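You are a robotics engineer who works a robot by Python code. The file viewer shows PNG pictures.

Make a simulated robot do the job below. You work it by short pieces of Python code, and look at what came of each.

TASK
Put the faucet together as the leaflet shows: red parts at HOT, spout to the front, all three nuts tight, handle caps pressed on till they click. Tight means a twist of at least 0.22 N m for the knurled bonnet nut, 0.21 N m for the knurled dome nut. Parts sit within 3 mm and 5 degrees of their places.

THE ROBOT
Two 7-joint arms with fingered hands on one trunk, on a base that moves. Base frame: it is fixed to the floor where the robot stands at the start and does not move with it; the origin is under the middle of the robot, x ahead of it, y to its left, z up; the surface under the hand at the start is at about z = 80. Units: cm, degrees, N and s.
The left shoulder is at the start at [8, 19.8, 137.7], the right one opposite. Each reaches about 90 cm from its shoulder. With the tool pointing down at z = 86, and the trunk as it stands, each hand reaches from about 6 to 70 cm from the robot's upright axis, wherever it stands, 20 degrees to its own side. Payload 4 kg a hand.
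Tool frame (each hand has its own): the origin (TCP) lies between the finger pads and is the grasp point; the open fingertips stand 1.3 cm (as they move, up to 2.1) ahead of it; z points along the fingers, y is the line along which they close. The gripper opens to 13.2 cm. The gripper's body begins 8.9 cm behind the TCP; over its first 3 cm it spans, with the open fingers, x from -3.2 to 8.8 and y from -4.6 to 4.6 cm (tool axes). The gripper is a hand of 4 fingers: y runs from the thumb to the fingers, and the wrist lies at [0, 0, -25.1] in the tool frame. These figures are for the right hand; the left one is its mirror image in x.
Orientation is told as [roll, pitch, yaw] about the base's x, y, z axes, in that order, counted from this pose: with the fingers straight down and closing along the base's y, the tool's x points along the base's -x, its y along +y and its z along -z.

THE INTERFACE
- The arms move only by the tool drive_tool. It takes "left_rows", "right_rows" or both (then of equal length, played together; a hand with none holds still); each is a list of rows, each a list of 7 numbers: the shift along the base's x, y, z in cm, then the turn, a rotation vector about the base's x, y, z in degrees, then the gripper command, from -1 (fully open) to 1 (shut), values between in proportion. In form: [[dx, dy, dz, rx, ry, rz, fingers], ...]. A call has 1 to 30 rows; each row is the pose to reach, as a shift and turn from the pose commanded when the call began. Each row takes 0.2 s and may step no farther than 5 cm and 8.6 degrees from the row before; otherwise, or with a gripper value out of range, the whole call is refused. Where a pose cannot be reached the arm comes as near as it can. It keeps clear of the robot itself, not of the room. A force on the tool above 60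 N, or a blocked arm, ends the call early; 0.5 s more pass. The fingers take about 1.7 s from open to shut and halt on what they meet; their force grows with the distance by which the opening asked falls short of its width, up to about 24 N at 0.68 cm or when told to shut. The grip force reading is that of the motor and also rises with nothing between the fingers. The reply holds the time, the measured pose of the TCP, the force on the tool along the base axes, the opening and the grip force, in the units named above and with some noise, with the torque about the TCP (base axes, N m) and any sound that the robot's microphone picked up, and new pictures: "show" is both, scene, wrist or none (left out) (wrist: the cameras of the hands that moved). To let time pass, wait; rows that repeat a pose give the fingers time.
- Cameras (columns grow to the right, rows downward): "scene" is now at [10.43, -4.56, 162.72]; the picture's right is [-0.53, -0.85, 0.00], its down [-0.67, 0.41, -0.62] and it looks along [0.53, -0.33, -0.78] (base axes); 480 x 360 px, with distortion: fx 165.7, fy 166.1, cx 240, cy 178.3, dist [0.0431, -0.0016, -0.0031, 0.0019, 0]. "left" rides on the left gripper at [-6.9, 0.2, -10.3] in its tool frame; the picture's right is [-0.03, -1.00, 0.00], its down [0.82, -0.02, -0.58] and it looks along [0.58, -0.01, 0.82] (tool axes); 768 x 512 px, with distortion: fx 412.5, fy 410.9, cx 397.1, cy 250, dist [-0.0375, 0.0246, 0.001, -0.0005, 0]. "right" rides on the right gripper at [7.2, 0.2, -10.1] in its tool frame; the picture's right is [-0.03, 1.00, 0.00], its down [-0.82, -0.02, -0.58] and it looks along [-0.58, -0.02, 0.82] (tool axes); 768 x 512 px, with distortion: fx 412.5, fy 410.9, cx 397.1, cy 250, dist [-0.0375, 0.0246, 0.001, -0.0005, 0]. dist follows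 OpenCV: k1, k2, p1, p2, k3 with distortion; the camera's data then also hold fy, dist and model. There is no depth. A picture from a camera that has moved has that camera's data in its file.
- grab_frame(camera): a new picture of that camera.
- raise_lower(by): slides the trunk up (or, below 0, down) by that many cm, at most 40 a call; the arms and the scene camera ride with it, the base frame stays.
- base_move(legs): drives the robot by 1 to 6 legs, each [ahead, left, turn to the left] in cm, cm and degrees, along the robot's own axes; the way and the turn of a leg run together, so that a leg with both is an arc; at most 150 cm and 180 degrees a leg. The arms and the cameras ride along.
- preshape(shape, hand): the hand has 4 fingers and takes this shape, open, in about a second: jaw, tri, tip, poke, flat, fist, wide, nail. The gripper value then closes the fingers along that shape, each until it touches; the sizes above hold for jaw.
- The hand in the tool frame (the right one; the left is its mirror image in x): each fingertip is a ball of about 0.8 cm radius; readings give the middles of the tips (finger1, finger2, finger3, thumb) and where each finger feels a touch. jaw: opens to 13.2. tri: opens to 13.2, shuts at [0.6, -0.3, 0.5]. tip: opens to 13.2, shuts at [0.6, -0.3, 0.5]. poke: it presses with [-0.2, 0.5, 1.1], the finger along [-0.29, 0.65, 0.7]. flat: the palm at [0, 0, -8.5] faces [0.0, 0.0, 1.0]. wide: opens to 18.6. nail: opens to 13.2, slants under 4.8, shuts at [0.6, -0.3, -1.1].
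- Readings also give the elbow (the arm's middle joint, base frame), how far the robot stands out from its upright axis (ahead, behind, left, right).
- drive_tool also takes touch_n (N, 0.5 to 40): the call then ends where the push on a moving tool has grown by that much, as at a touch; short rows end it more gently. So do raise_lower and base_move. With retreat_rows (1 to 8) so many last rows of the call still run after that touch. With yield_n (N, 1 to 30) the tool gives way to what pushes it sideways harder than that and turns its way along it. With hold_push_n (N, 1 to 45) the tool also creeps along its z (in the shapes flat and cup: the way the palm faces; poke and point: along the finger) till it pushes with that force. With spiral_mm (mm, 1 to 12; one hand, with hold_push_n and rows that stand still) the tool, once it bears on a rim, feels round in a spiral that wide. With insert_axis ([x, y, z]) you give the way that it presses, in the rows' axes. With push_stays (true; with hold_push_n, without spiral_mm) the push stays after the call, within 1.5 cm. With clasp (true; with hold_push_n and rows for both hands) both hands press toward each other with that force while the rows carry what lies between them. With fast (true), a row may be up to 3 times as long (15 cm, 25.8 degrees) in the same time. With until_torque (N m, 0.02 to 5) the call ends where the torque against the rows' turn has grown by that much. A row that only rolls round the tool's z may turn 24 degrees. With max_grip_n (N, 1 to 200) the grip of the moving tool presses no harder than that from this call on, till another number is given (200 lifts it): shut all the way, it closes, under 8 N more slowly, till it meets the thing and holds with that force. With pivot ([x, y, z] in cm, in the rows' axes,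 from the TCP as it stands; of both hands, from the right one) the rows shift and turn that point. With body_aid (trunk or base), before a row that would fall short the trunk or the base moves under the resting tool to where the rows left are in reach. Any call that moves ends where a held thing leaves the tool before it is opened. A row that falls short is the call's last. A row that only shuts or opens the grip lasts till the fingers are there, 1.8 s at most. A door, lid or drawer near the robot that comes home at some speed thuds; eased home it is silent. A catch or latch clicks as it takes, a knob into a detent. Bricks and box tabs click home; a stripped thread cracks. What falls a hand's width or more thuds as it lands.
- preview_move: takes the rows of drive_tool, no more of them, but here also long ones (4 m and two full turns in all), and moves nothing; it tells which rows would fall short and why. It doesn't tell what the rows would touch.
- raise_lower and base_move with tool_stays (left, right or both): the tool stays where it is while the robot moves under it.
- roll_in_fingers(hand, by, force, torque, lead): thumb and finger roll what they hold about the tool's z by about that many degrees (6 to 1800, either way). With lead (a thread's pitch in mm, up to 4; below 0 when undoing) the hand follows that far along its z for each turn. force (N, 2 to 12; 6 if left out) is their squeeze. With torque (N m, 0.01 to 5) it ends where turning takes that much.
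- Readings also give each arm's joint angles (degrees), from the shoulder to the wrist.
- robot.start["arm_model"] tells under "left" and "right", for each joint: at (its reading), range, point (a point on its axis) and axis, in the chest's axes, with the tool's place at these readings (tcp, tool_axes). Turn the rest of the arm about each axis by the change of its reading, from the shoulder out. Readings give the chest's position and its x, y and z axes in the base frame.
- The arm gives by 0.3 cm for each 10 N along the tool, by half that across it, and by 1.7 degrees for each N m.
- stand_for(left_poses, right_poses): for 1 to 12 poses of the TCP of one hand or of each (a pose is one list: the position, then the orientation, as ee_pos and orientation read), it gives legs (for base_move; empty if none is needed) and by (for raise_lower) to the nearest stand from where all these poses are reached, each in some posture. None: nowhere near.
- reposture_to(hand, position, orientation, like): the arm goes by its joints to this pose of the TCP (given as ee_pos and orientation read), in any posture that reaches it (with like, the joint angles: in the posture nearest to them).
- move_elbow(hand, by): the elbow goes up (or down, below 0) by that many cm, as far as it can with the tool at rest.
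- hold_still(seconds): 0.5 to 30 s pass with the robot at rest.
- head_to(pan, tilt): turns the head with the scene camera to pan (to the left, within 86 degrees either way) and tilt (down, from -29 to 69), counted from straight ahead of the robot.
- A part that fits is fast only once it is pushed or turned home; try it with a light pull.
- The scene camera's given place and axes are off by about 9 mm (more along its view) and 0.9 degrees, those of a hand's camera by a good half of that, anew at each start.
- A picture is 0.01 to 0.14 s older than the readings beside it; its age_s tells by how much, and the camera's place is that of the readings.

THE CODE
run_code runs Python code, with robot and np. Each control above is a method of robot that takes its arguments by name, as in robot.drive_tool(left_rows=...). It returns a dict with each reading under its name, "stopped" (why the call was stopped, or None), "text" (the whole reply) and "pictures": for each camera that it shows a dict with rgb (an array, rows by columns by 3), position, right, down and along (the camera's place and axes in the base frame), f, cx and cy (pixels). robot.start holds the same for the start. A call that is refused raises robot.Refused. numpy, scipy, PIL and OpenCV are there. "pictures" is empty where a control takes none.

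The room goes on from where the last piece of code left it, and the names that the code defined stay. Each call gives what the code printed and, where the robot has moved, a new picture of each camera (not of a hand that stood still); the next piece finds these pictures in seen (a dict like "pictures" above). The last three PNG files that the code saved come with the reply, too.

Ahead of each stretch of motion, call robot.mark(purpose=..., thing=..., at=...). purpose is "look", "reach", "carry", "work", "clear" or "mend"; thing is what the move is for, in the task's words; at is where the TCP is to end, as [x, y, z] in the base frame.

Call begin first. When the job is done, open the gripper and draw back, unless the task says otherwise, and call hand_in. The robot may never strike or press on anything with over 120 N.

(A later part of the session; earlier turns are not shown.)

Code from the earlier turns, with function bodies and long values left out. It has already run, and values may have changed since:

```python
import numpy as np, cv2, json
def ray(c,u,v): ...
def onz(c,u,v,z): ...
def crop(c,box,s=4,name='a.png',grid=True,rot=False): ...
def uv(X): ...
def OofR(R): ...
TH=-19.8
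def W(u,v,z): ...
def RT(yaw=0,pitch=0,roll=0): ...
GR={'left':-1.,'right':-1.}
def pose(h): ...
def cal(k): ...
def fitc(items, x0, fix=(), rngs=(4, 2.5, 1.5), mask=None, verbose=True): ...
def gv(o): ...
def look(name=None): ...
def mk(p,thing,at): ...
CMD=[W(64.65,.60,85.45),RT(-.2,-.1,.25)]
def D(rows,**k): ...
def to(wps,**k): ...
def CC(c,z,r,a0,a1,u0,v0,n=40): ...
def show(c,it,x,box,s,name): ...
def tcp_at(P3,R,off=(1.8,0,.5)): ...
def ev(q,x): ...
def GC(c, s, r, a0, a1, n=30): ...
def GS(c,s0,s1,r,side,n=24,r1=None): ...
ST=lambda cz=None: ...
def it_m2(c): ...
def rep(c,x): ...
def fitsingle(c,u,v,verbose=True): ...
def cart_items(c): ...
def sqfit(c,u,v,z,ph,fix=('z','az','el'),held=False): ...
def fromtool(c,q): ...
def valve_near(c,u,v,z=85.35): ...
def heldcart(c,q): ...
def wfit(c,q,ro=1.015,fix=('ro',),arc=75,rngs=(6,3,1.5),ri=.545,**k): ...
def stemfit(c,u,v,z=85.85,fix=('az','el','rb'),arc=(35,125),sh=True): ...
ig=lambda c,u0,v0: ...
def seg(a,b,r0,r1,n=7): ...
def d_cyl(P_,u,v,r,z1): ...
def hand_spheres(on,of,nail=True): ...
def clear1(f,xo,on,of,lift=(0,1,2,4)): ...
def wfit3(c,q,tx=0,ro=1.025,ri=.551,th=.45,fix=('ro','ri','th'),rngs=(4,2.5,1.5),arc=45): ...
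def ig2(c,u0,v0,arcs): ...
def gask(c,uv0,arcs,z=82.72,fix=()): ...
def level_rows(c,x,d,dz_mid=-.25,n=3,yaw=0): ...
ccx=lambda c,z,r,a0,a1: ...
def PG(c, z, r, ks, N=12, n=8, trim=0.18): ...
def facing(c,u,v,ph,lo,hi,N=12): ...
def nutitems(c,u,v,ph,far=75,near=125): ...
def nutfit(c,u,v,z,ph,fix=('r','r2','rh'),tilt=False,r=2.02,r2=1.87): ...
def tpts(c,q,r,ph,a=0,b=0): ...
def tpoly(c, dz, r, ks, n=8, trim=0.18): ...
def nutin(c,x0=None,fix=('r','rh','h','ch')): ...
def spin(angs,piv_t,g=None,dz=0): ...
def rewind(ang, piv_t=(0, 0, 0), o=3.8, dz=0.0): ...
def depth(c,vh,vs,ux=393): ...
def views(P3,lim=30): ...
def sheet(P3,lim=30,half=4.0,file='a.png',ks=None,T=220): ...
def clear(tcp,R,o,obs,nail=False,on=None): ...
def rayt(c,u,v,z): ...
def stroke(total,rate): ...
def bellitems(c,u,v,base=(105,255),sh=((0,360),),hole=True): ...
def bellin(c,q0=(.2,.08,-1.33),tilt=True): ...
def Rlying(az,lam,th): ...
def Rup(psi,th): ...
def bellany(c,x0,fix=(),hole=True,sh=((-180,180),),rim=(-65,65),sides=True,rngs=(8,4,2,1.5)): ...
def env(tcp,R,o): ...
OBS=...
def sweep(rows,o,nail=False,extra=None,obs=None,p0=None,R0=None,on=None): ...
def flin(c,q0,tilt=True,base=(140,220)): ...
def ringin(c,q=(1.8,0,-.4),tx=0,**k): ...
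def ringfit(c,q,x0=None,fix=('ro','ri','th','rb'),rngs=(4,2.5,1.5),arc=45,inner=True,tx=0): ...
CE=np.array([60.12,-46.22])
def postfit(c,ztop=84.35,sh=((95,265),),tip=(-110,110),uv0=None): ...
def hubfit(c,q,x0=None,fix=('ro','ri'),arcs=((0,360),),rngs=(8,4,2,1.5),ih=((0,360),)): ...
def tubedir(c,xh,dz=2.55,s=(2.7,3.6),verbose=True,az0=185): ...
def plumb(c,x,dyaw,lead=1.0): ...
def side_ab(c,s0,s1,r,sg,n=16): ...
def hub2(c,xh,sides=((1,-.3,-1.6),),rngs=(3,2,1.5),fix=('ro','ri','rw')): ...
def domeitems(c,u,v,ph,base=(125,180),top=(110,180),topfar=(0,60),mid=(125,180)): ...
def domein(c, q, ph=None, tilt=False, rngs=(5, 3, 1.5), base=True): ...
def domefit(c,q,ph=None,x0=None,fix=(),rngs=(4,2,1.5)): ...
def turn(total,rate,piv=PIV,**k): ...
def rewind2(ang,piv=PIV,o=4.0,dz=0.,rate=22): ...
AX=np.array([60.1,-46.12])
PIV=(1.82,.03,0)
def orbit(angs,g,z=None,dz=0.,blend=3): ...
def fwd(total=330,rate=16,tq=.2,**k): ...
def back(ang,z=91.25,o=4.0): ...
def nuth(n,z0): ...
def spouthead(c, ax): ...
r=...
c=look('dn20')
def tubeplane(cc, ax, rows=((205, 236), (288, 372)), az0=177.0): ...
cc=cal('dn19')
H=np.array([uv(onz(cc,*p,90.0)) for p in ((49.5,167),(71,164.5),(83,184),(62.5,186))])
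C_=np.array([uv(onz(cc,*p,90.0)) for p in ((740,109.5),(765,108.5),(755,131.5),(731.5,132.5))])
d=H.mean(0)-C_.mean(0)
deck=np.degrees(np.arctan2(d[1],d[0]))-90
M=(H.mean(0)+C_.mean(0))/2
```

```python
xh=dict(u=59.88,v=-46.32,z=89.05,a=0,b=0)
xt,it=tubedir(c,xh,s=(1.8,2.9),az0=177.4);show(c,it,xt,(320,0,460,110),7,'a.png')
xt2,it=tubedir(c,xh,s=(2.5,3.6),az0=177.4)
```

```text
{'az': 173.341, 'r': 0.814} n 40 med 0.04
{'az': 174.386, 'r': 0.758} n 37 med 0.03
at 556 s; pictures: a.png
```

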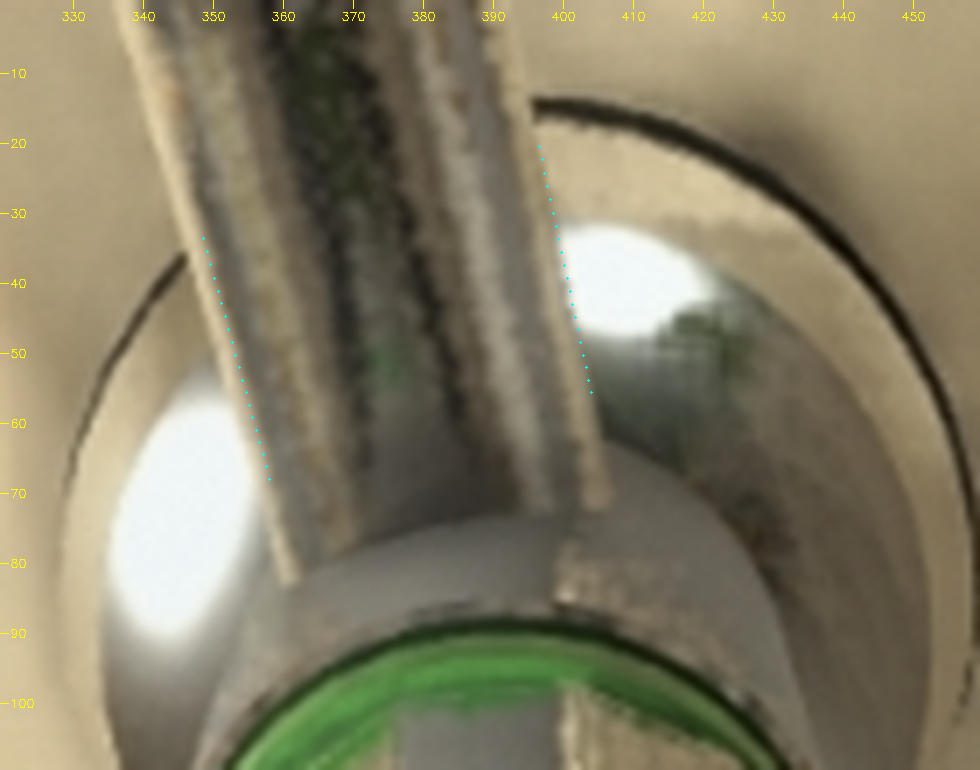

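```python
def plane(c,p,q):
    n=np.cross(ray(c,*p),ray(c,*q));return n/np.linalg.norm(n)
n1=plane(c,(335.5,0),(359.5,82));n2=plane(c,(392,0),(406.5,72));nm=n1+n2
for sl in (0,10,20):
    f=lambda a: W(np.cos(np.radians(a)),np.sin(np.radians(a)),np.tan(np.radians(sl)))@nm
    from scipy.optimize import brentq
    print(sl,brentq(f,150,200))
dv=uv(np.cross(n1,n2));print(dv/np.linalg.norm(dv))
for z in (86.5,):
    for y in (0,30,60):
        xl=335.5+24*y/82;xr=392+14.5*y/72;P=uv(onz(c,(xl+xr)/2,y,z));print(P,np.degrees(np.arctan2(P[1]+46.32,P[0]-59.88))%360,np.linalg.norm(onz(c,xl,y,z)-onz(c,xr,y,z)))
# deck direction in this picture
print(uv(onz(c,213,298,82.45)),uv(onz(c,737,153,82.45)))
a_,b_=uv(onz(c,213,298,82.45)),uv(onz(c,737,153,82.45));print(np.degrees(np.arctan2(*(b_-a_)[1::-1]))-90)
```

```text
0 173.409466957983
10 172.62505094767633
20 171.79012787038633
[ 0.96 -0.13 -0.23]
[ 56.19 -45.96  86.5 ] 174.36783053388982 1.797944789469737
[ 57.07 -46.06  86.5 ] 174.66880058251922 1.7728771818910352
[ 58.02 -46.17  86.5 ] 175.30938895111225 1.7457947553502862
[ 67.92 -61.32  82.45] [ 68.67 -31.34  82.45]
-1.4301868290361028
at 556 s; pictures: none, as the robot has not moved
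```

```python
def taxis(r):
    p,R=pose('right');rr=R@np.array(PIV)/100;return r['right_torque'][2]-np.cross(rr,np.array(r['right_wrist_force']))[2]
def tubeaz(c,ys=(4,60),az0=173.):
    # outline of the tube near the hub, from the bright rims
    out=[]
    return out
mk('work','dome nut',CMD[0])
rows=spin(-1.5*np.arange(1,7),PIV);rows+=[rows[-1]]*2
r=D(rows,until_torque=.13,max_grip_n=18);print('axis torque',taxis(r),r['right_fingertips'])
c=look('dn21');crop(c,(320,0,460,210),5,'a.png');nuth('dn21',92.0)
xn,it=domefit(c,(1.82,0,-1.1),x0=dict(z=92.0),fix=('z',))
```

```text
t=559.2 right uvz=[ 61.69 -47.09  90.91] o=[  0.1  -0.1 -28. ] F=[ 2.33 -2.03  0.3 ] T=[-0.05, -0.06, 0.13] open=1.37 gf=17.7 stop=None
   read-cmd [-0.09  0.07 -0.01] [ 0.2 -0.1  0.3] J [94.3, 20.1, 27.2, 61.7, 126.4, 139.8, 7.9]
    right_touch: [[1.81, 1.44, 0.49], -, -, [1.91, -1.31, 0.54]]
axis torque 0.1181179591629647 [[1.78, 1.96, 0.53], [-1.82, 0.5, 0.44], [-1.79, -0.39, 0.42], [1.88, -1.79, 0.53]]
dn21 axis 60.04 -46.24 z on axis 92.13 free 0.01 0.02 92.13 tcp 90.99
{'u': 60.087, 'v': -46.252, 'z': 92.0, 'ph': 171.052, 'a': -0.006, 'b': 0.011} n 113 med 0.32
in tool [ 1.78  0.01 -1.01] bottom [1.81 0.02 1.46] tilt [0.68 0.32] phase 20.1
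at 559 s; pictures: scene, right, a.png
```

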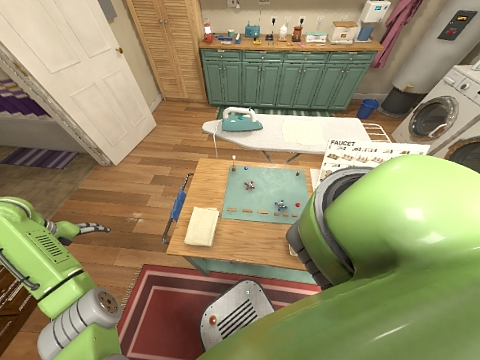

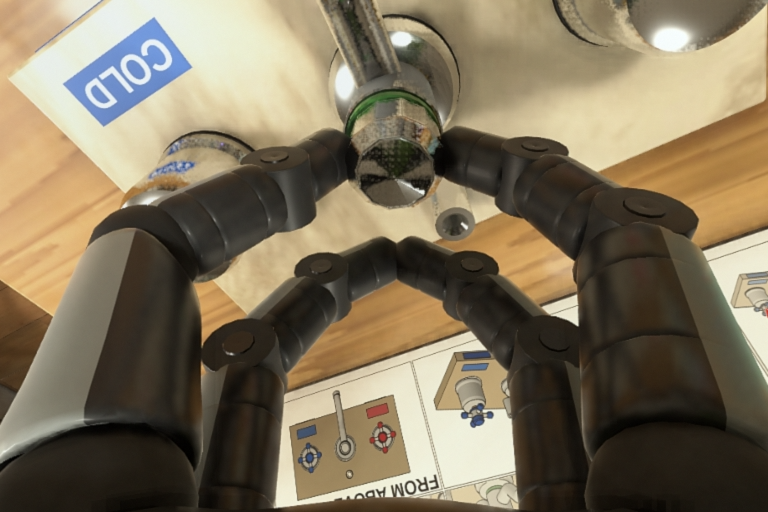

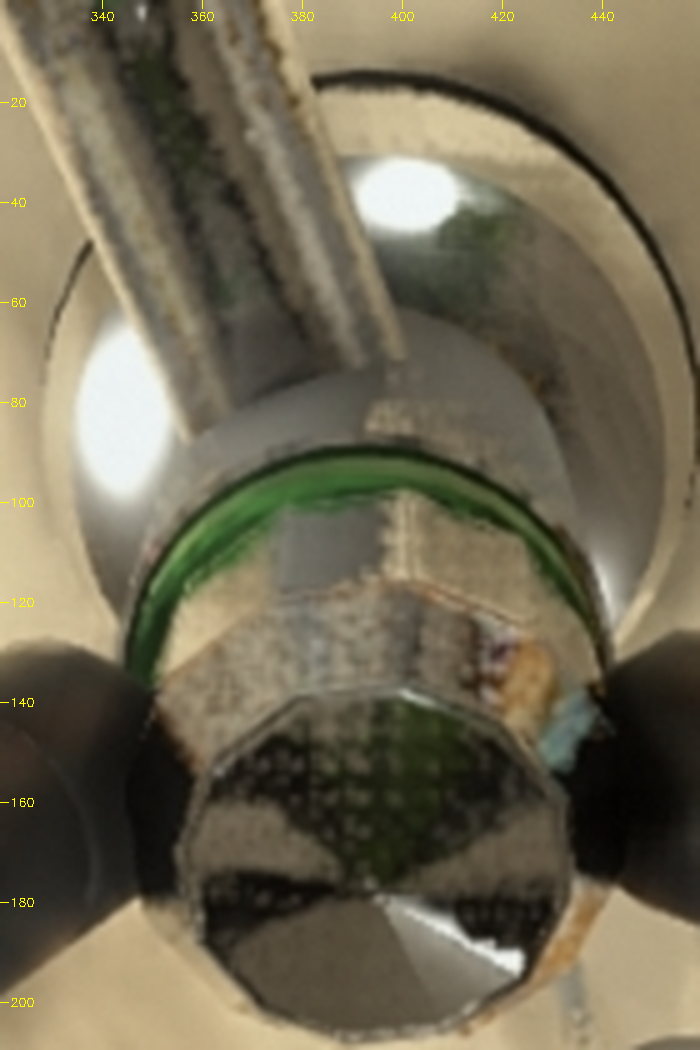

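```python
crop(c,(300,0,420,100),9,'a.png')
def headfrom(c,L,Rr,ax):
    n1=plane(c,*L);n2=plane(c,*Rr);nm=n1+n2
    f=lambda a,sl: W(np.cos(np.radians(a)),np.sin(np.radians(a)),np.tan(np.radians(sl)))@nm
    dv=uv(np.cross(n1,n2));dv/=np.linalg.norm(dv)
    print('by direction',[round(brentq(f,150,200,args=(sl,)),1) for sl in (0,10)],'vanish',dv)
    o=W(ax[0],ax[1],86.5)
    for s in (2.5,3.5):
        g=lambda a:(o+s*W(np.cos(np.radians(a)),np.sin(np.radians(a)),0)-c['position'])@nm
        print('by offset',s,round(brentq(g,150,200),1))
headfrom(c,((318,5),(357,87)),((372,0),(401,70)),(60.04,-46.24))
headfrom(cal('dn20'),((335.5,0),(359.5,82)),((392,0),(406.5,72)),(59.88,-46.32))
c14=cal('dn14');crop(c14,(60,90,370,260),3,'b.png')
```

```text
by direction [174.9, 173.7] vanish [ 1.   -0.08  0.04]
by offset 2.5 174.3
by offset 3.5 174.5
by direction [173.4, 172.6] vanish [ 0.96 -0.13 -0.23]
by offset 2.5 174.7
by offset 3.5 174.3
at 559 s; pictures: a.png, b.png
```

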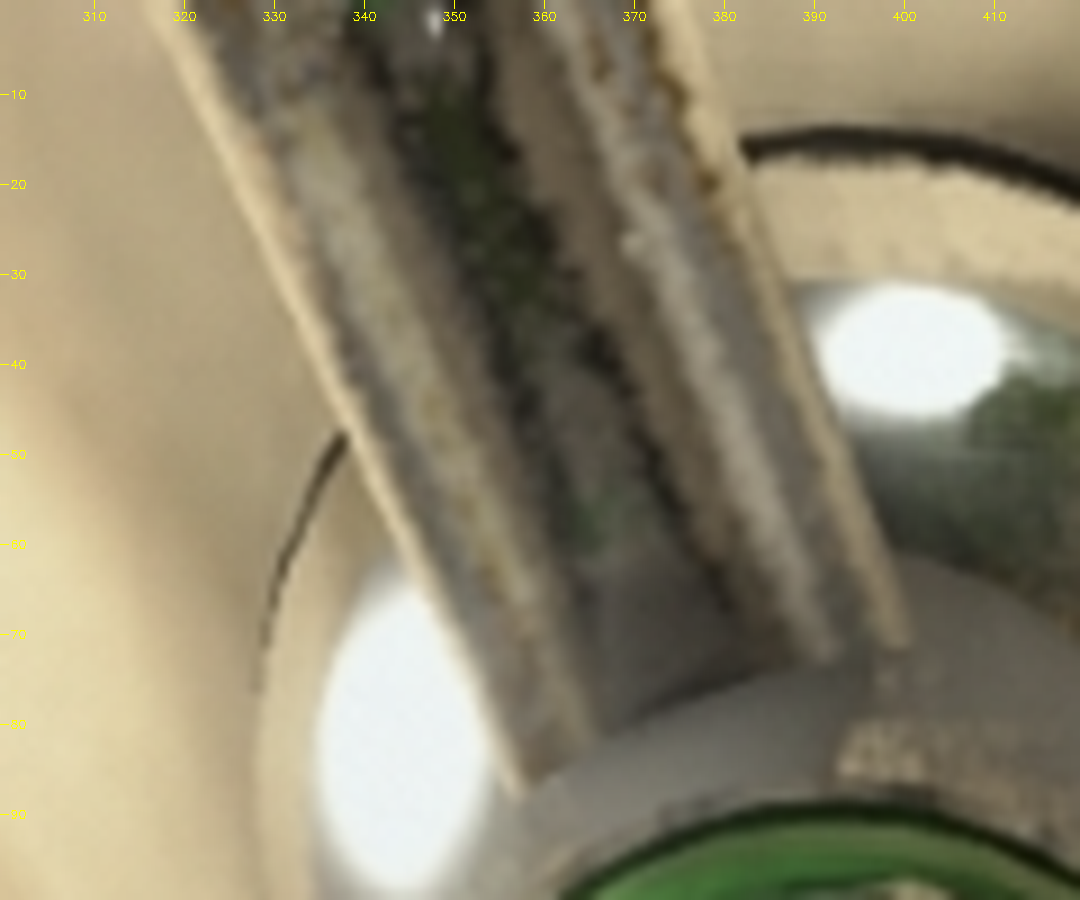

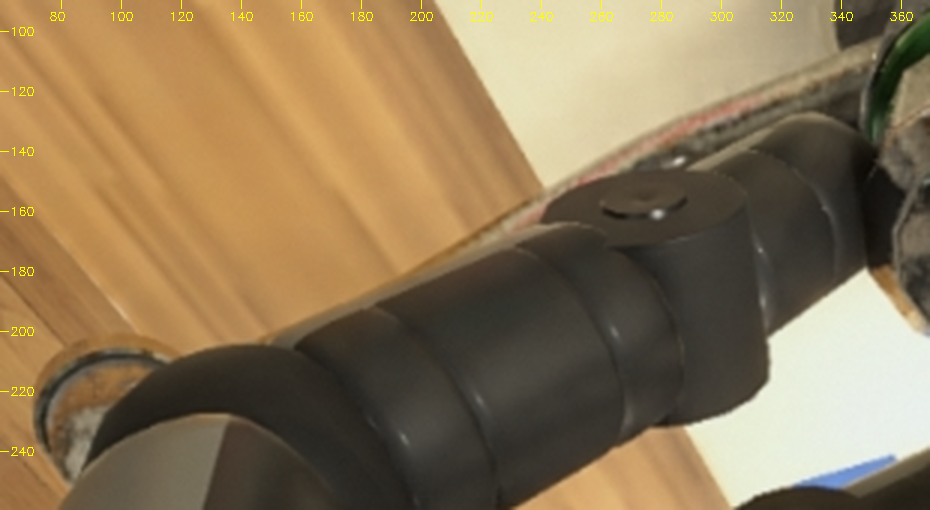

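```python
g=gv(4.8);Tn=(53.9,-45.7,90.1)
mk('mend','spout',W(*Tn))
rows=[[0,0,0,0,0,0,g]];GR['right']=g
rows+=to([((61.6,-46.3,91.1),RT(-8),g),((57,-46.0,91.1),RT(0),g),(Tn,RT(0),g)],step=2.2)
print(len(rows),robot.preview_move(right_rows=rows)['text'])
print(sweep(rows,4.8,obs={**{k:v for k,v in OBS.items() if k not in('tube','cen')},'nut':(60.1,-46.15,1.41,92.1),'t1':(52.1,-45.26,.86,90.4),'t2':(54,-45.45,.86,90.2),'t3':(55.7,-45.65,.86,89.5)}))
```

```text
9 every row is in reach
right fingertips at the last pose, as now bent (base frame): [[34.1, -58.7, 89.6], [37.0, -61.3, 89.7], [36.7, -62.1, 89.7], [32.9, -62.2, 89.6]]
{'hubc': (1.27, 0), 'nut': (0.88, 0), 't1': (1.08, 8), 't2': (1.08, 6), 't3': (1.47, 8)}
at 559 s; pictures: scene
```

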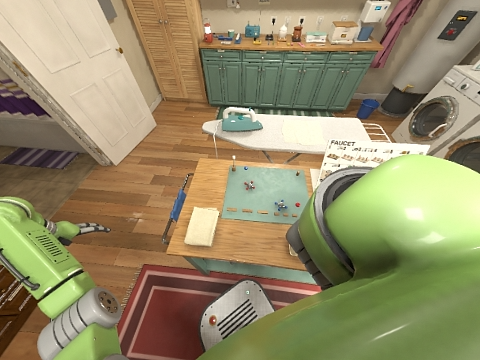

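```python
r=D(rows);print(r['right_fingertips'])
c=look('sp20');crop(c,(300,0,500,330),3,'a.png')
```

```text
t=562.8 right uvz=[ 53.69 -45.73  90.14] o=[-0.1 -0.2  0. ] F=[-0.5  -0.39  0.6 ] T=[-0.01, 0.01, -0.01] open=4.81 gf=0.0 stop=None
   read-cmd [-0.21 -0.03  0.04] [-0.1 -0.2  0. ] J [101.7, 4.3, 40.0, 66.3, 124.1, 143.0, -29.8]
[[1.82, 3.2, 0.49], [-1.75, 3.21, 0.54], [-1.81, -3.21, 0.48], [1.75, -3.41, 0.54]]
at 563 s; pictures: scene, right, a.png
```

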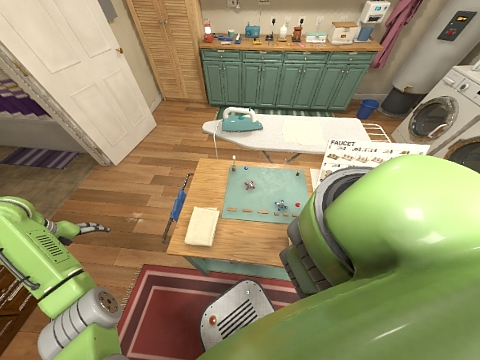

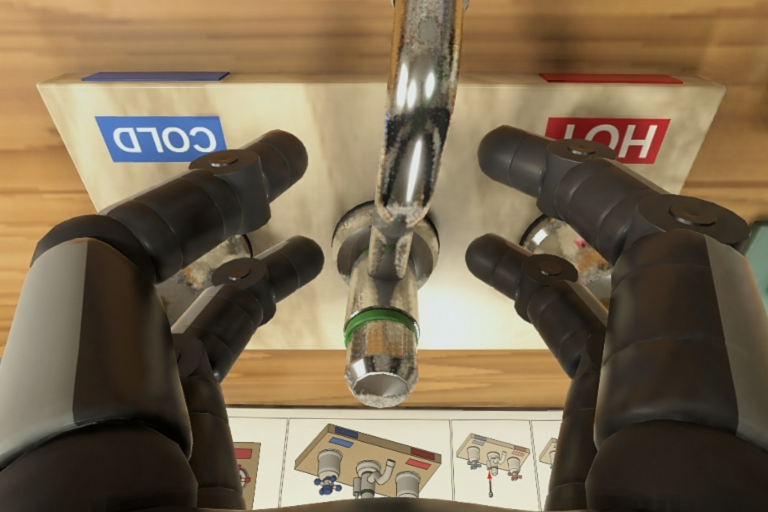

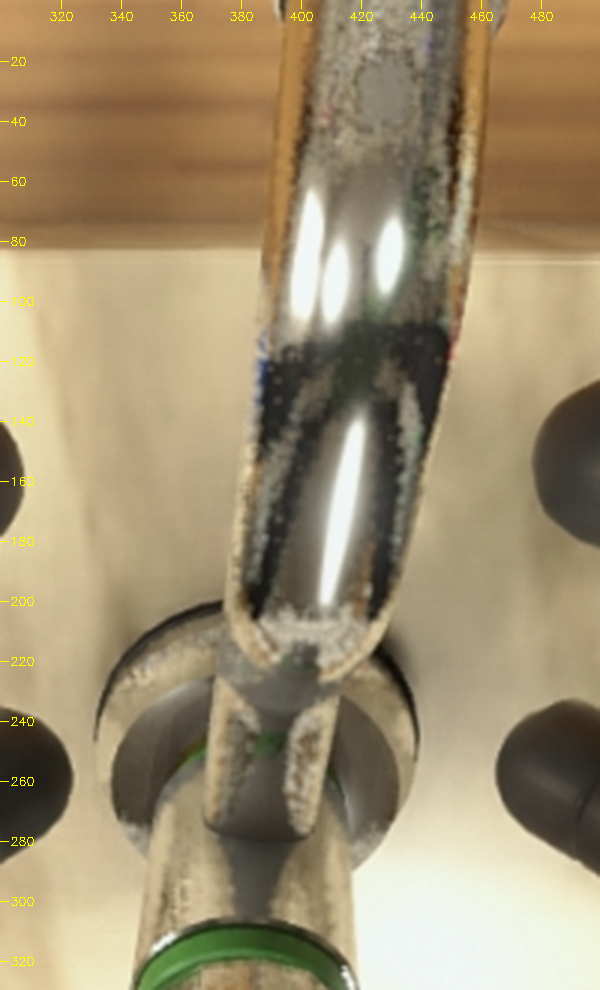

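```python
def tubepts(c,E,r=.86):
    out=[]
    for y,xl,xr in E:
        a,b=ray(c,xl,y),ray(c,xr,y);a/=np.linalg.norm(a);b/=np.linalg.norm(b);h=np.arccos(a@b)/2;m=(a+b)/np.linalg.norm(a+b)
        out.append(uv(c['position']+m*r/np.sin(h)))
    return np.array(out)
P=tubepts(c,((20,392.5,462.5),(80,388,457),(120,384.5,450.5),(160,381,442),(200,374.5,430),(260,368.5,409)))
it4=[CC(c,'z',2.452,a,b,*CE) for a,b in ((60,125),(235,300))]
xf=fitc(it4,dict(u=60.0,v=-46.17,z=84.09),fix=('z',),rngs=(5,3,1.5))
nutc=uv(onz(c,381.5,386,91.7));print('nut',nutc)
ax=np.array([xf['u'],xf['v']])
for p_ in P: print(p_,np.hypot(*(p_[:2]-ax)).round(2),(np.degrees(np.arctan2(p_[1]-ax[1],p_[0]-ax[0]))%360).round(1))
a_,b_=uv(onz(c,37,84,82.45)),uv(onz(c,725,87,82.45));print(a_,b_,'deck',np.degrees(np.arctan2(*(b_-a_)[1::-1]))-90,(a_+b_)/2)
show(c,it4,xf,(320,190,460,300),6,'a.png')
```

```text
{'u': 60.158, 'v': -46.26, 'z': 84.09} n 80 med 0.01
nut [ 59.85 -46.21  91.7 ]
[ 48.57 -44.76  89.34] 11.68 172.6
[ 49.84 -44.89  90.02] 10.41 172.5
[ 50.82 -45.01  90.12] 9.42 172.4
[ 52.04 -45.15  89.88] 8.2 172.2
[ 53.52 -45.41  89.51] 6.69 172.7
[ 57.88 -45.96  86.8 ] 2.29 172.6
[ 51.46 -60.91  82.45] [ 51.95 -31.3   82.45] deck -0.9565623105789456 [ 51.7  -46.1   82.45]
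at 563 s; pictures: a.png
```

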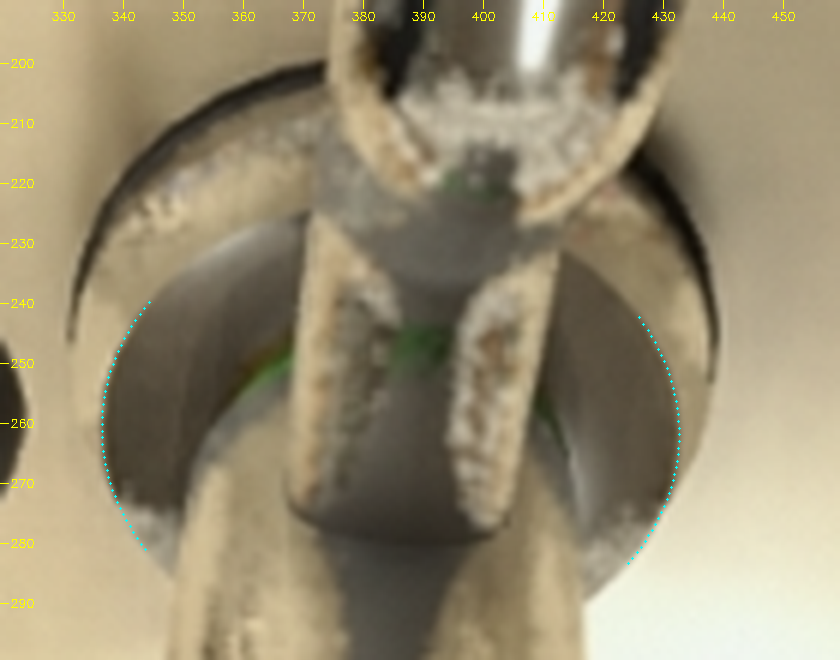

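```python
mk('mend','spout',CMD[0]+W(0,-2.05,0))
g=GR['right']
rows=[[*map(float,W(0,-d,0)),0,0,0,g] for d in (.4,.8,1.1,1.35,1.6,1.8,1.95,2.05)]
r=D(rows,touch_n=4);print(r['right_fingertips'])
c=look('sp21');crop(c,(350,0,550,330),3,'a.png')
```

```text
t=564.9 right uvz=[ 53.79 -47.66  90.08] o=[-0.1 -0.2  0. ] F=[-1.13  0.76  0.6 ] T=[0.0, -0.04, -0.03] open=4.81 gf=0.1 stop=None
   read-cmd [-0.11  0.09 -0.02] [-0.1 -0.2  0. ] J [102.7, 8.9, 37.2, 63.3, 126.0, 140.5, -28.9]
[[1.77, 3.33, 0.62], [-1.75, 3.21, 0.54], [-1.81, -3.21, 0.48], [1.75, -3.41, 0.54]]
at 565 s; pictures: scene, right, a.png
```

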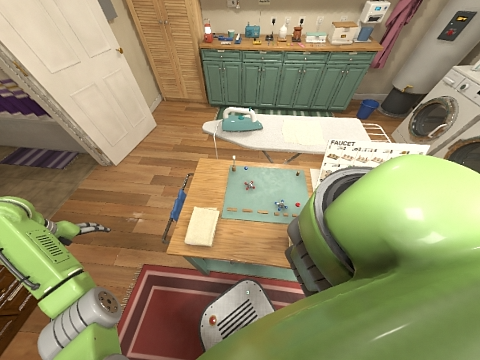

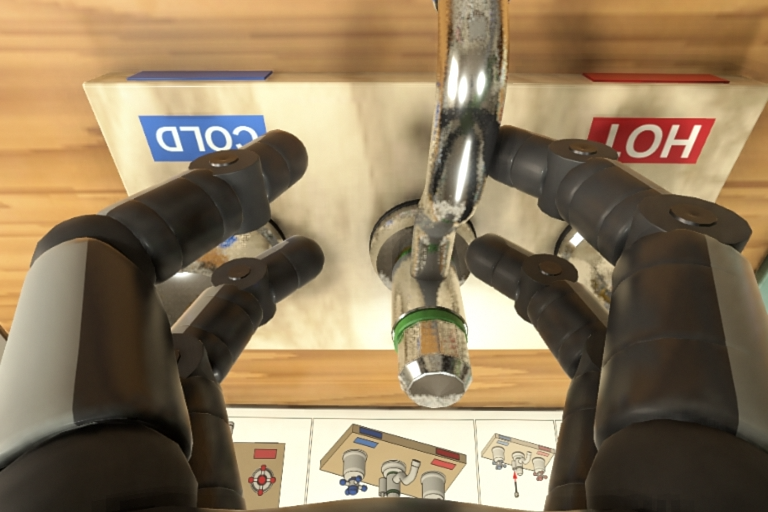

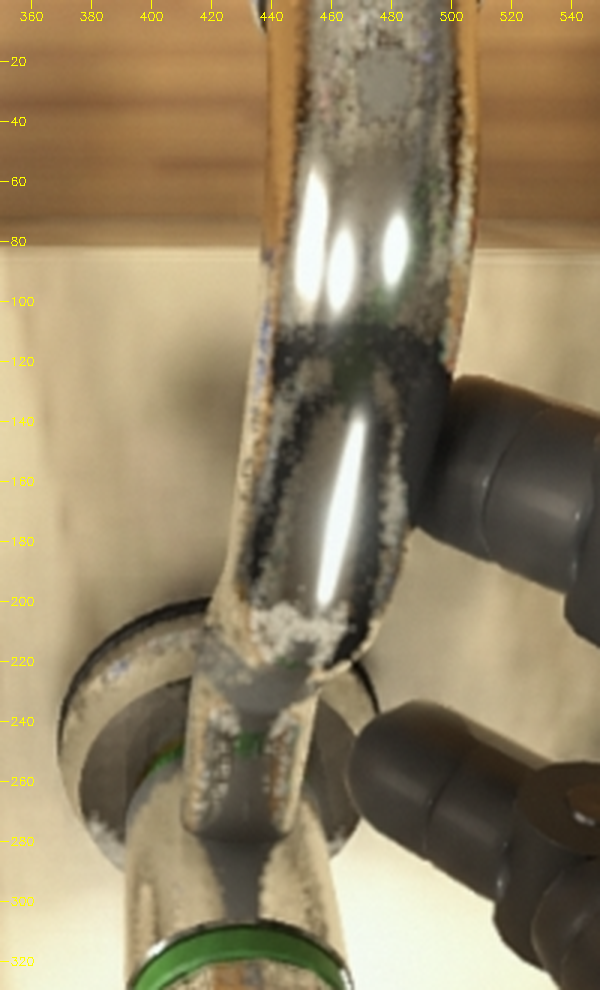

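```python
P=tubepts(c,((20,438.3,509),(80,436.5,507),(110,434,502.5),(190,425,484),(260,411,451.5)))
it4=[CC(c,'z',2.452,a,b,*CE) for a,b in ((60,125),)]
ax=np.array(uv(onz(c,(376+470.5)/2,261,84.09))[:2]);print(ax,uv(onz(c,435.5,386,91.7)))
for p_ in P: print(p_,np.hypot(*(p_[:2]-ax)).round(2),(np.degrees(np.arctan2(p_[1]-ax[1],p_[0]-ax[0]))%360).round(1))
a_,b_=uv(onz(c,83,83,82.45)),uv(onz(c,760,86,82.45));print(a_,b_,'deck',np.degrees(np.arctan2(*(b_-a_)[1::-1]))-90)
crop(c,(360,190,490,300),7,'a.png')
```

```text
[ 59.85 -46.25] [ 59.68 -46.24  91.7 ]
[ 48.51 -45.57  89.25] 11.36 176.6
[ 49.75 -45.63  90.04] 10.12 176.5
[ 50.46 -45.68  90.17] 9.41 176.5
[ 52.9  -45.82  89.85] 6.96 176.5
[ 57.86 -46.1   86.67] 2.0 175.8
[ 51.34 -60.82  82.45] [ 51.84 -31.84  82.45] deck -0.9914486857534399
at 565 s; pictures: a.png
```

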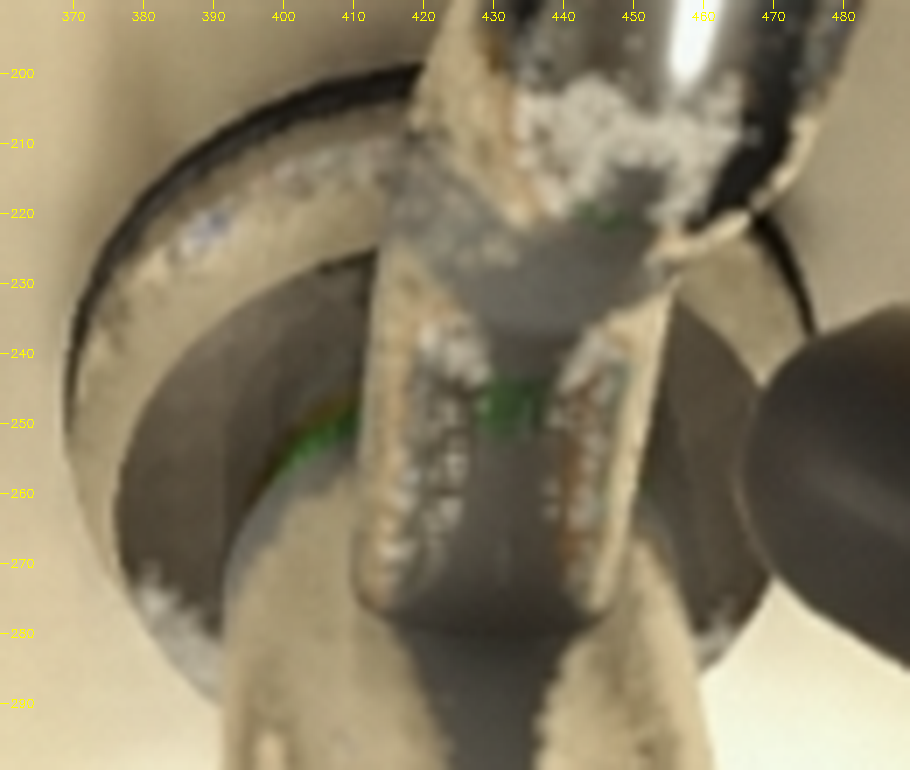

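```python
rows=[[*map(float,W(0,-d,0)),0,0,0,g] for d in (.2,.35,.45)]
r=D(rows,touch_n=4);print(r['right_fingertips'])
c=look('sp22');crop(c,(350,0,550,330),3,'a.png');crop(c,(410,0,530,125),8,'b.png')
```

```text
t=566.3 right uvz=[ 53.7  -48.1   90.03] o=[-0.1 -0.2  0. ] F=[ 0.15  0.48 -0.1 ] T=[-0.01, -0.03, 0.0] open=4.81 gf=0.0 stop=None
   read-cmd [-0.2   0.1  -0.07] [-0.1 -0.2  0. ] J [102.9, 10.1, 36.4, 62.5, 126.5, 139.9, -28.7]
[[1.77, 3.33, 0.62], [-1.75, 3.21, 0.54], [-1.81, -3.21, 0.48], [1.75, -3.41, 0.54]]
at 566 s; pictures: scene, right, a.png, b.png
```

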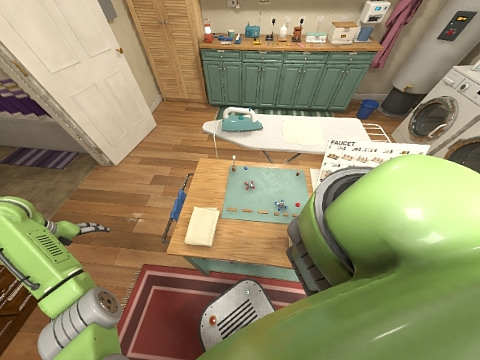

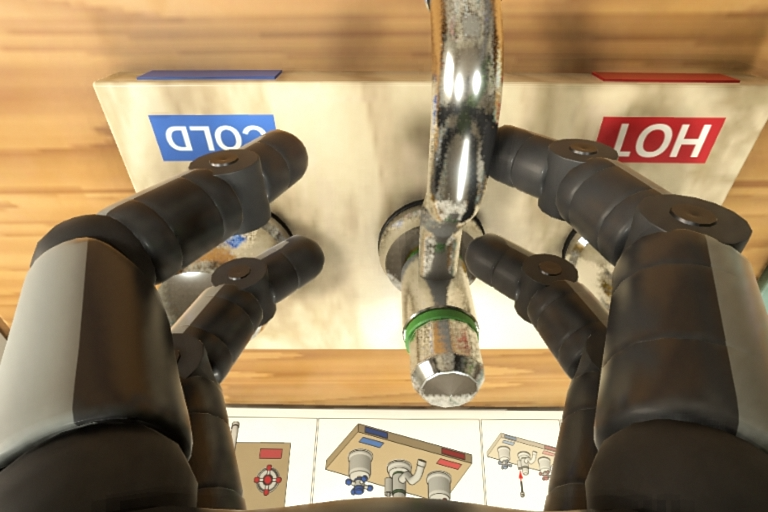

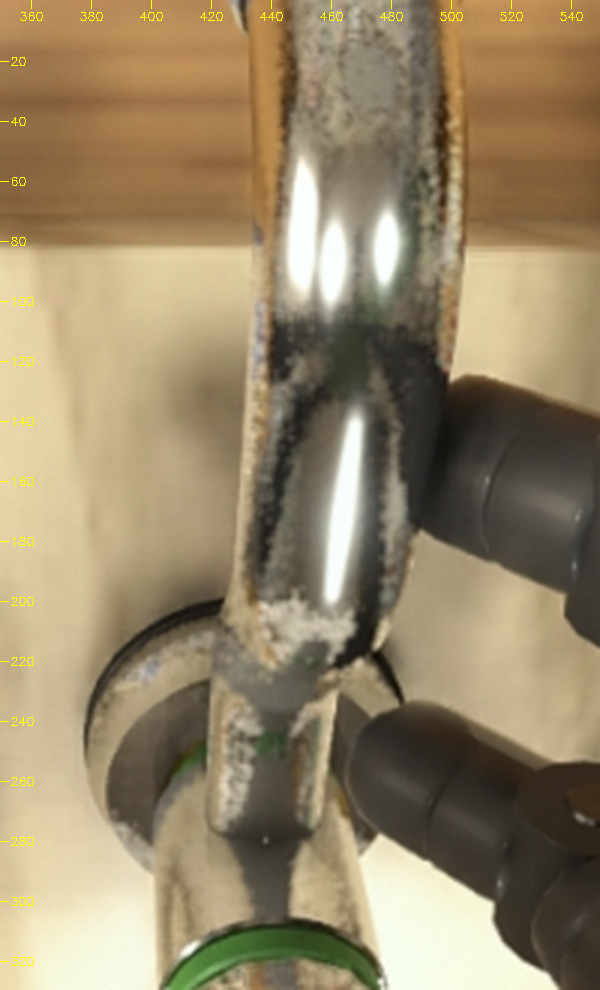

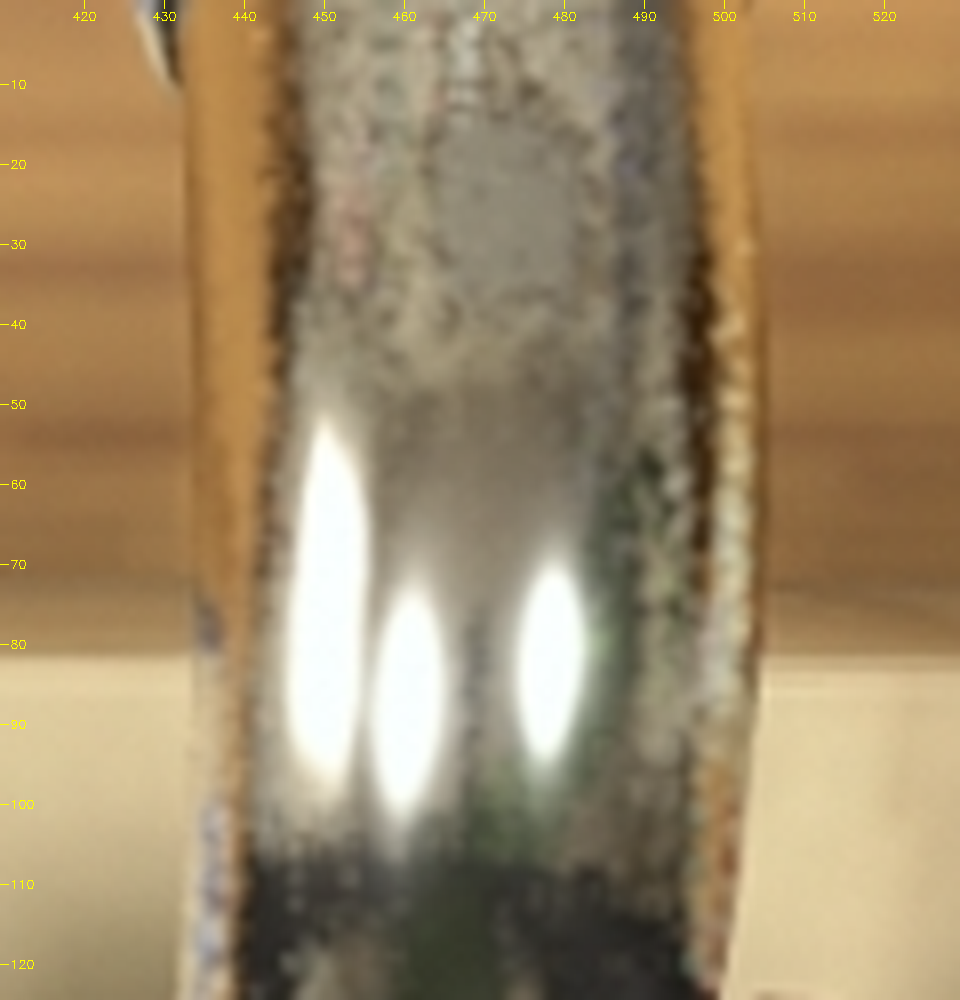

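```python
P=tubepts(c,((20,432.5,503.5),(50,433.3,505.3),(80,433.5,504.5),(110,432.5,501.3),(190,427,486),(260,418.5,459.3)))
ax=np.array([59.9,uv(onz(c,447,386,91.7))[1]]);print(ax)
for p_ in P: print(p_,np.hypot(*(p_[:2]-ax)).round(2),(np.degrees(np.arctan2(p_[1]-ax[1],p_[0]-ax[0]))%360).round(1))
R1=RT(6);T1=tcp_at((AX[0],AX[1],90.45),R1,(1.82,.03,.5));print(T1)
rows=to([((54.6,-46.3,90.7),RT(0),g),((59,-46.05,91),RT(2),g),(T1,R1,gv(4.0))],step=2.2)
print(len(rows),robot.preview_move(right_rows=rows)['text'])
print(sweep(rows,4.4,obs={**{k:v for k,v in OBS.items() if k not in('tube','cen')},'nut':(60.1,-46.15,1.41,92.1),'t1':(52.1,-46.1,.86,90.8),'t2':(54,-46.1,.86,90.2),'t3':(55.7,-46.1,.86,89.5)}))
```

```text
[ 59.9  -46.42]
[ 48.53 -46.32  89.36] 11.37 179.5
[ 49.12 -46.32  89.91] 10.78 179.5
[ 49.76 -46.32  90.17] 10.14 179.4
[ 50.47 -46.32  90.26] 9.43 179.4
[ 52.94 -46.36  89.88] 6.96 179.5
[ 57.83 -46.38  86.8 ] 2.07 178.8
[ 61.91 -45.96  90.95]
6 every row is in reach
right fingertips at the last pose, as now bent (base frame): [[41.6, -60.6, 90.3], [45.1, -61.4, 90.4], [43.6, -67.6, 90.4], [40.1, -66.9, 90.4]]
{'hubc': (1.05, 2), 'nut': (0.77, 5), 't1': (0.18, 0), 't2': (0.72, 0), 't3': (0.25, 0)}
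at 567 s; pictures: scene
```

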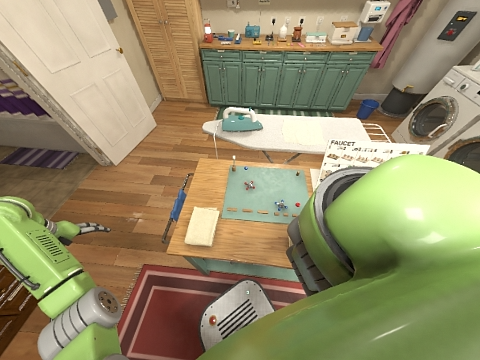

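```python
mk('reach','dome nut',W(*T1))
r=D(rows)
c=look('dn22');crop(c,(320,0,470,215),5,'a.png')
xn,it=domefit(c,(1.82,0,-1.05),x0=dict(z=92.0,a=0,b=0),fix=('a','b'));print((xn['ph']-OofR(c['ctcp'][1])[2]+TH)%30)
```

```text
t=568.6 right uvz=[ 61.83 -45.87  90.82] o=[0.2 0.  6. ] F=[ 0.83 -0.23  0.3 ] T=[0.05, 0.04, 0.0] open=3.95 gf=0.1 stop=None
   read-cmd [-0.08  0.09 -0.13] [0.2 0.  0. ] J [93.4, 16.0, 33.6, 58.8, 126.8, 139.2, -24.7]
{'u': 60.032, 'v': -46.155, 'z': 92.027, 'ph': 202.272, 'a': 0, 'b': 0} n 83 med 0.28
in tool [ 1.86  0.03 -1.11] bottom [1.86 0.02 1.36] tilt [ 0.02 -0.16] phase 17.1
16.386149112667283
at 569 s; pictures: scene, right, a.png
```

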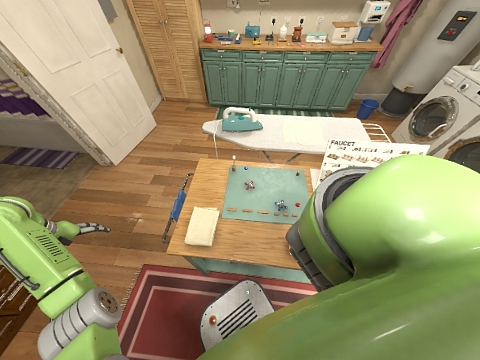

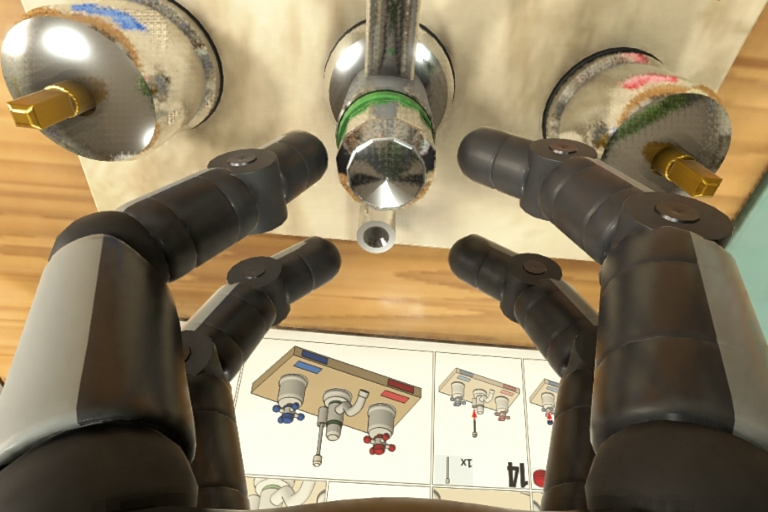

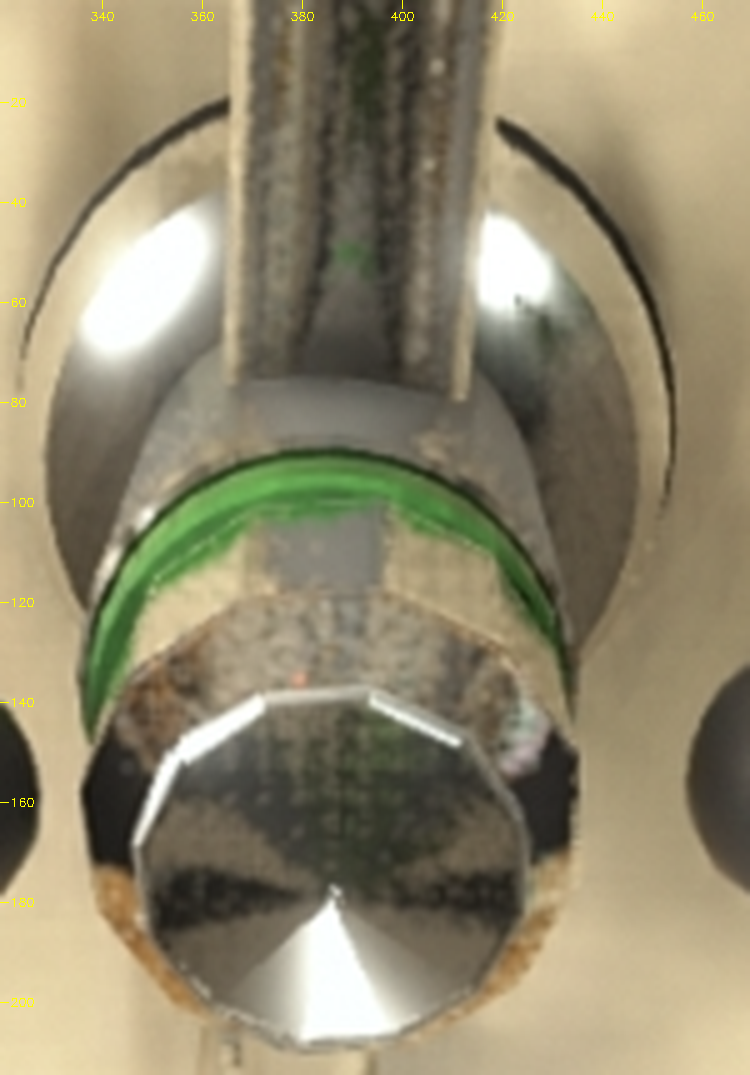

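```python
q=rayt(c,386,178,-1.11);print(q)
xn,it=domefit(c,q,x0=dict(z=92.03,a=0,b=0),fix=('a','b','z'),rngs=(3,2,1.5));print((xn['ph']-OofR(c['ctcp'][1])[2]+TH)%30)
show(c,it,xn,(320,80,450,215),7,'a.png')
headfrom(c,((365.5,0),(364.5,76)),((419.5,0),(413.5,79)),(xn['u'],xn['v']))
```

```text
[ 1.87 -0.19 -1.11]
{'u': 60.088, 'v': -46.393, 'z': 92.03, 'ph': 197.986, 'a': 0, 'b': 0} n 96 med 0.33
in tool [ 1.83 -0.21 -1.11] bottom [ 1.83 -0.22  1.36] tilt [ 0.02 -0.16] phase 15.3
12.100723006759694
by direction [181.9, 181.9] vanish [1.   0.03 0.  ]
by offset 2.5 181.9
by offset 3.5 181.9
at 569 s; pictures: a.png
```

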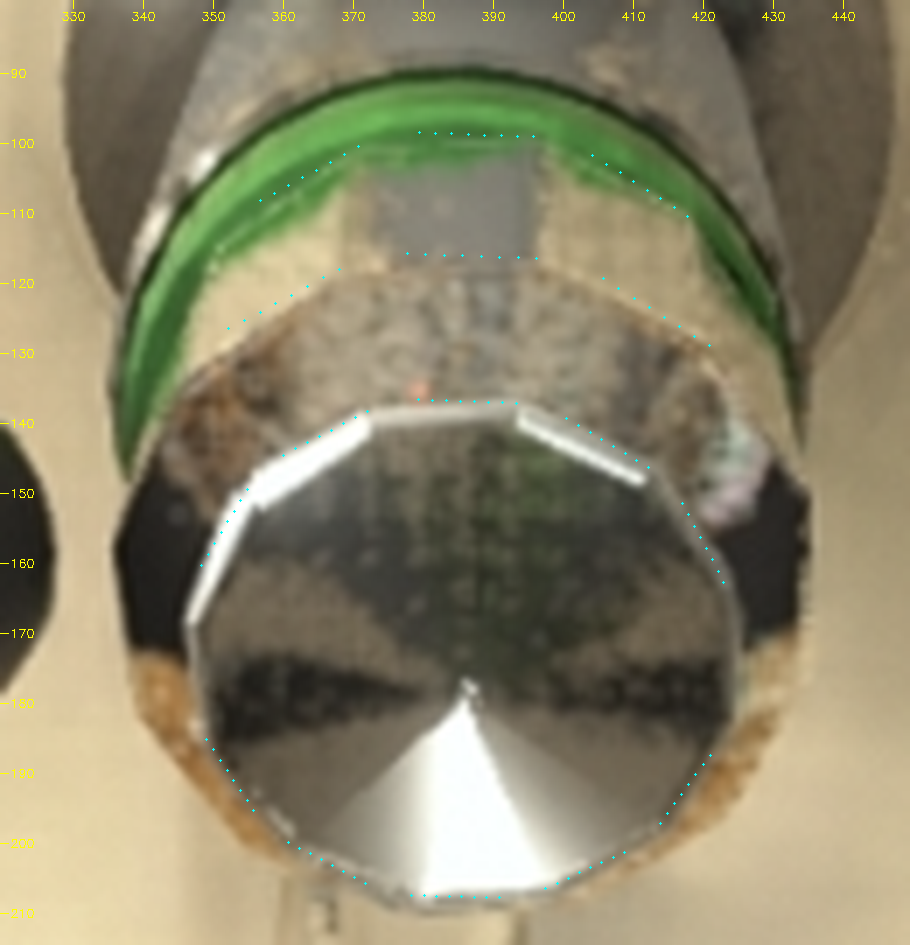

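```python
xn,it=domefit(c,(1.8,-.22,-1.11),ph=204,x0=dict(z=92.03,a=0,b=0),fix=('a','b','z'),rngs=(2,1.5,1.5));print((xn['ph']-OofR(c['ctcp'][1])[2]+TH)%30)
AX=np.array([60.1,-46.27])
rows=orbit([2.,4.],gv(3.6),z=90.95,blend=1);rows+=[rows[-1][:6]+[1.]]*4
r=D(rows,max_grip_n=20);print(taxis(r),r['right_fingertips'])
c=look('dn23');crop(c,(320,0,470,215),5,'a.png')
xn,it=domefit(c,(1.82,0,-1.11),x0=dict(z=92.03,a=0,b=0),fix=('a','b','z'),rngs=(3,2,1.5))
```

```text
{'u': 60.122, 'v': -46.406, 'z': 92.03, 'ph': 203.961, 'a': 0, 'b': 0} n 107 med 0.41
in tool [ 1.8  -0.23 -1.11] bottom [ 1.8  -0.24  1.36] tilt [ 0.02 -0.16] phase 21.6
18.075990380180713
t=571.0 right uvz=[ 61.84 -45.99  90.83] o=[0.3 0.2 9.7] F=[ 0.11 -0.6  -0.4 ] T=[-0.04, 0.01, -0.02] open=1.49 gf=20.0 stop=None
   read-cmd [-0.06 -0.01 -0.12] [ 0.3  0.2 -0.3] J [93.4, 15.8, 34.2, 58.2, 126.8, 139.1, -28.2]
    right_touch: [[1.78, 1.34, 0.43], -, -, [1.8, -1.35, 0.52]]
-0.031067840502455105 [[1.83, 1.73, 0.52], [-1.82, 0.46, 0.46], [-1.85, -0.57, 0.52], [1.76, -1.96, 0.48]]
{'u': 60.043, 'v': -46.373, 'z': 92.03, 'ph': 202.577, 'a': 0, 'b': 0} n 85 med 0.39
in tool [ 1.8   0.   -1.18] bottom [ 1.79 -0.01  1.29] tilt [-0.18 -0.27] phase 13.5
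at 571 s; pictures: scene, right, a.png
```

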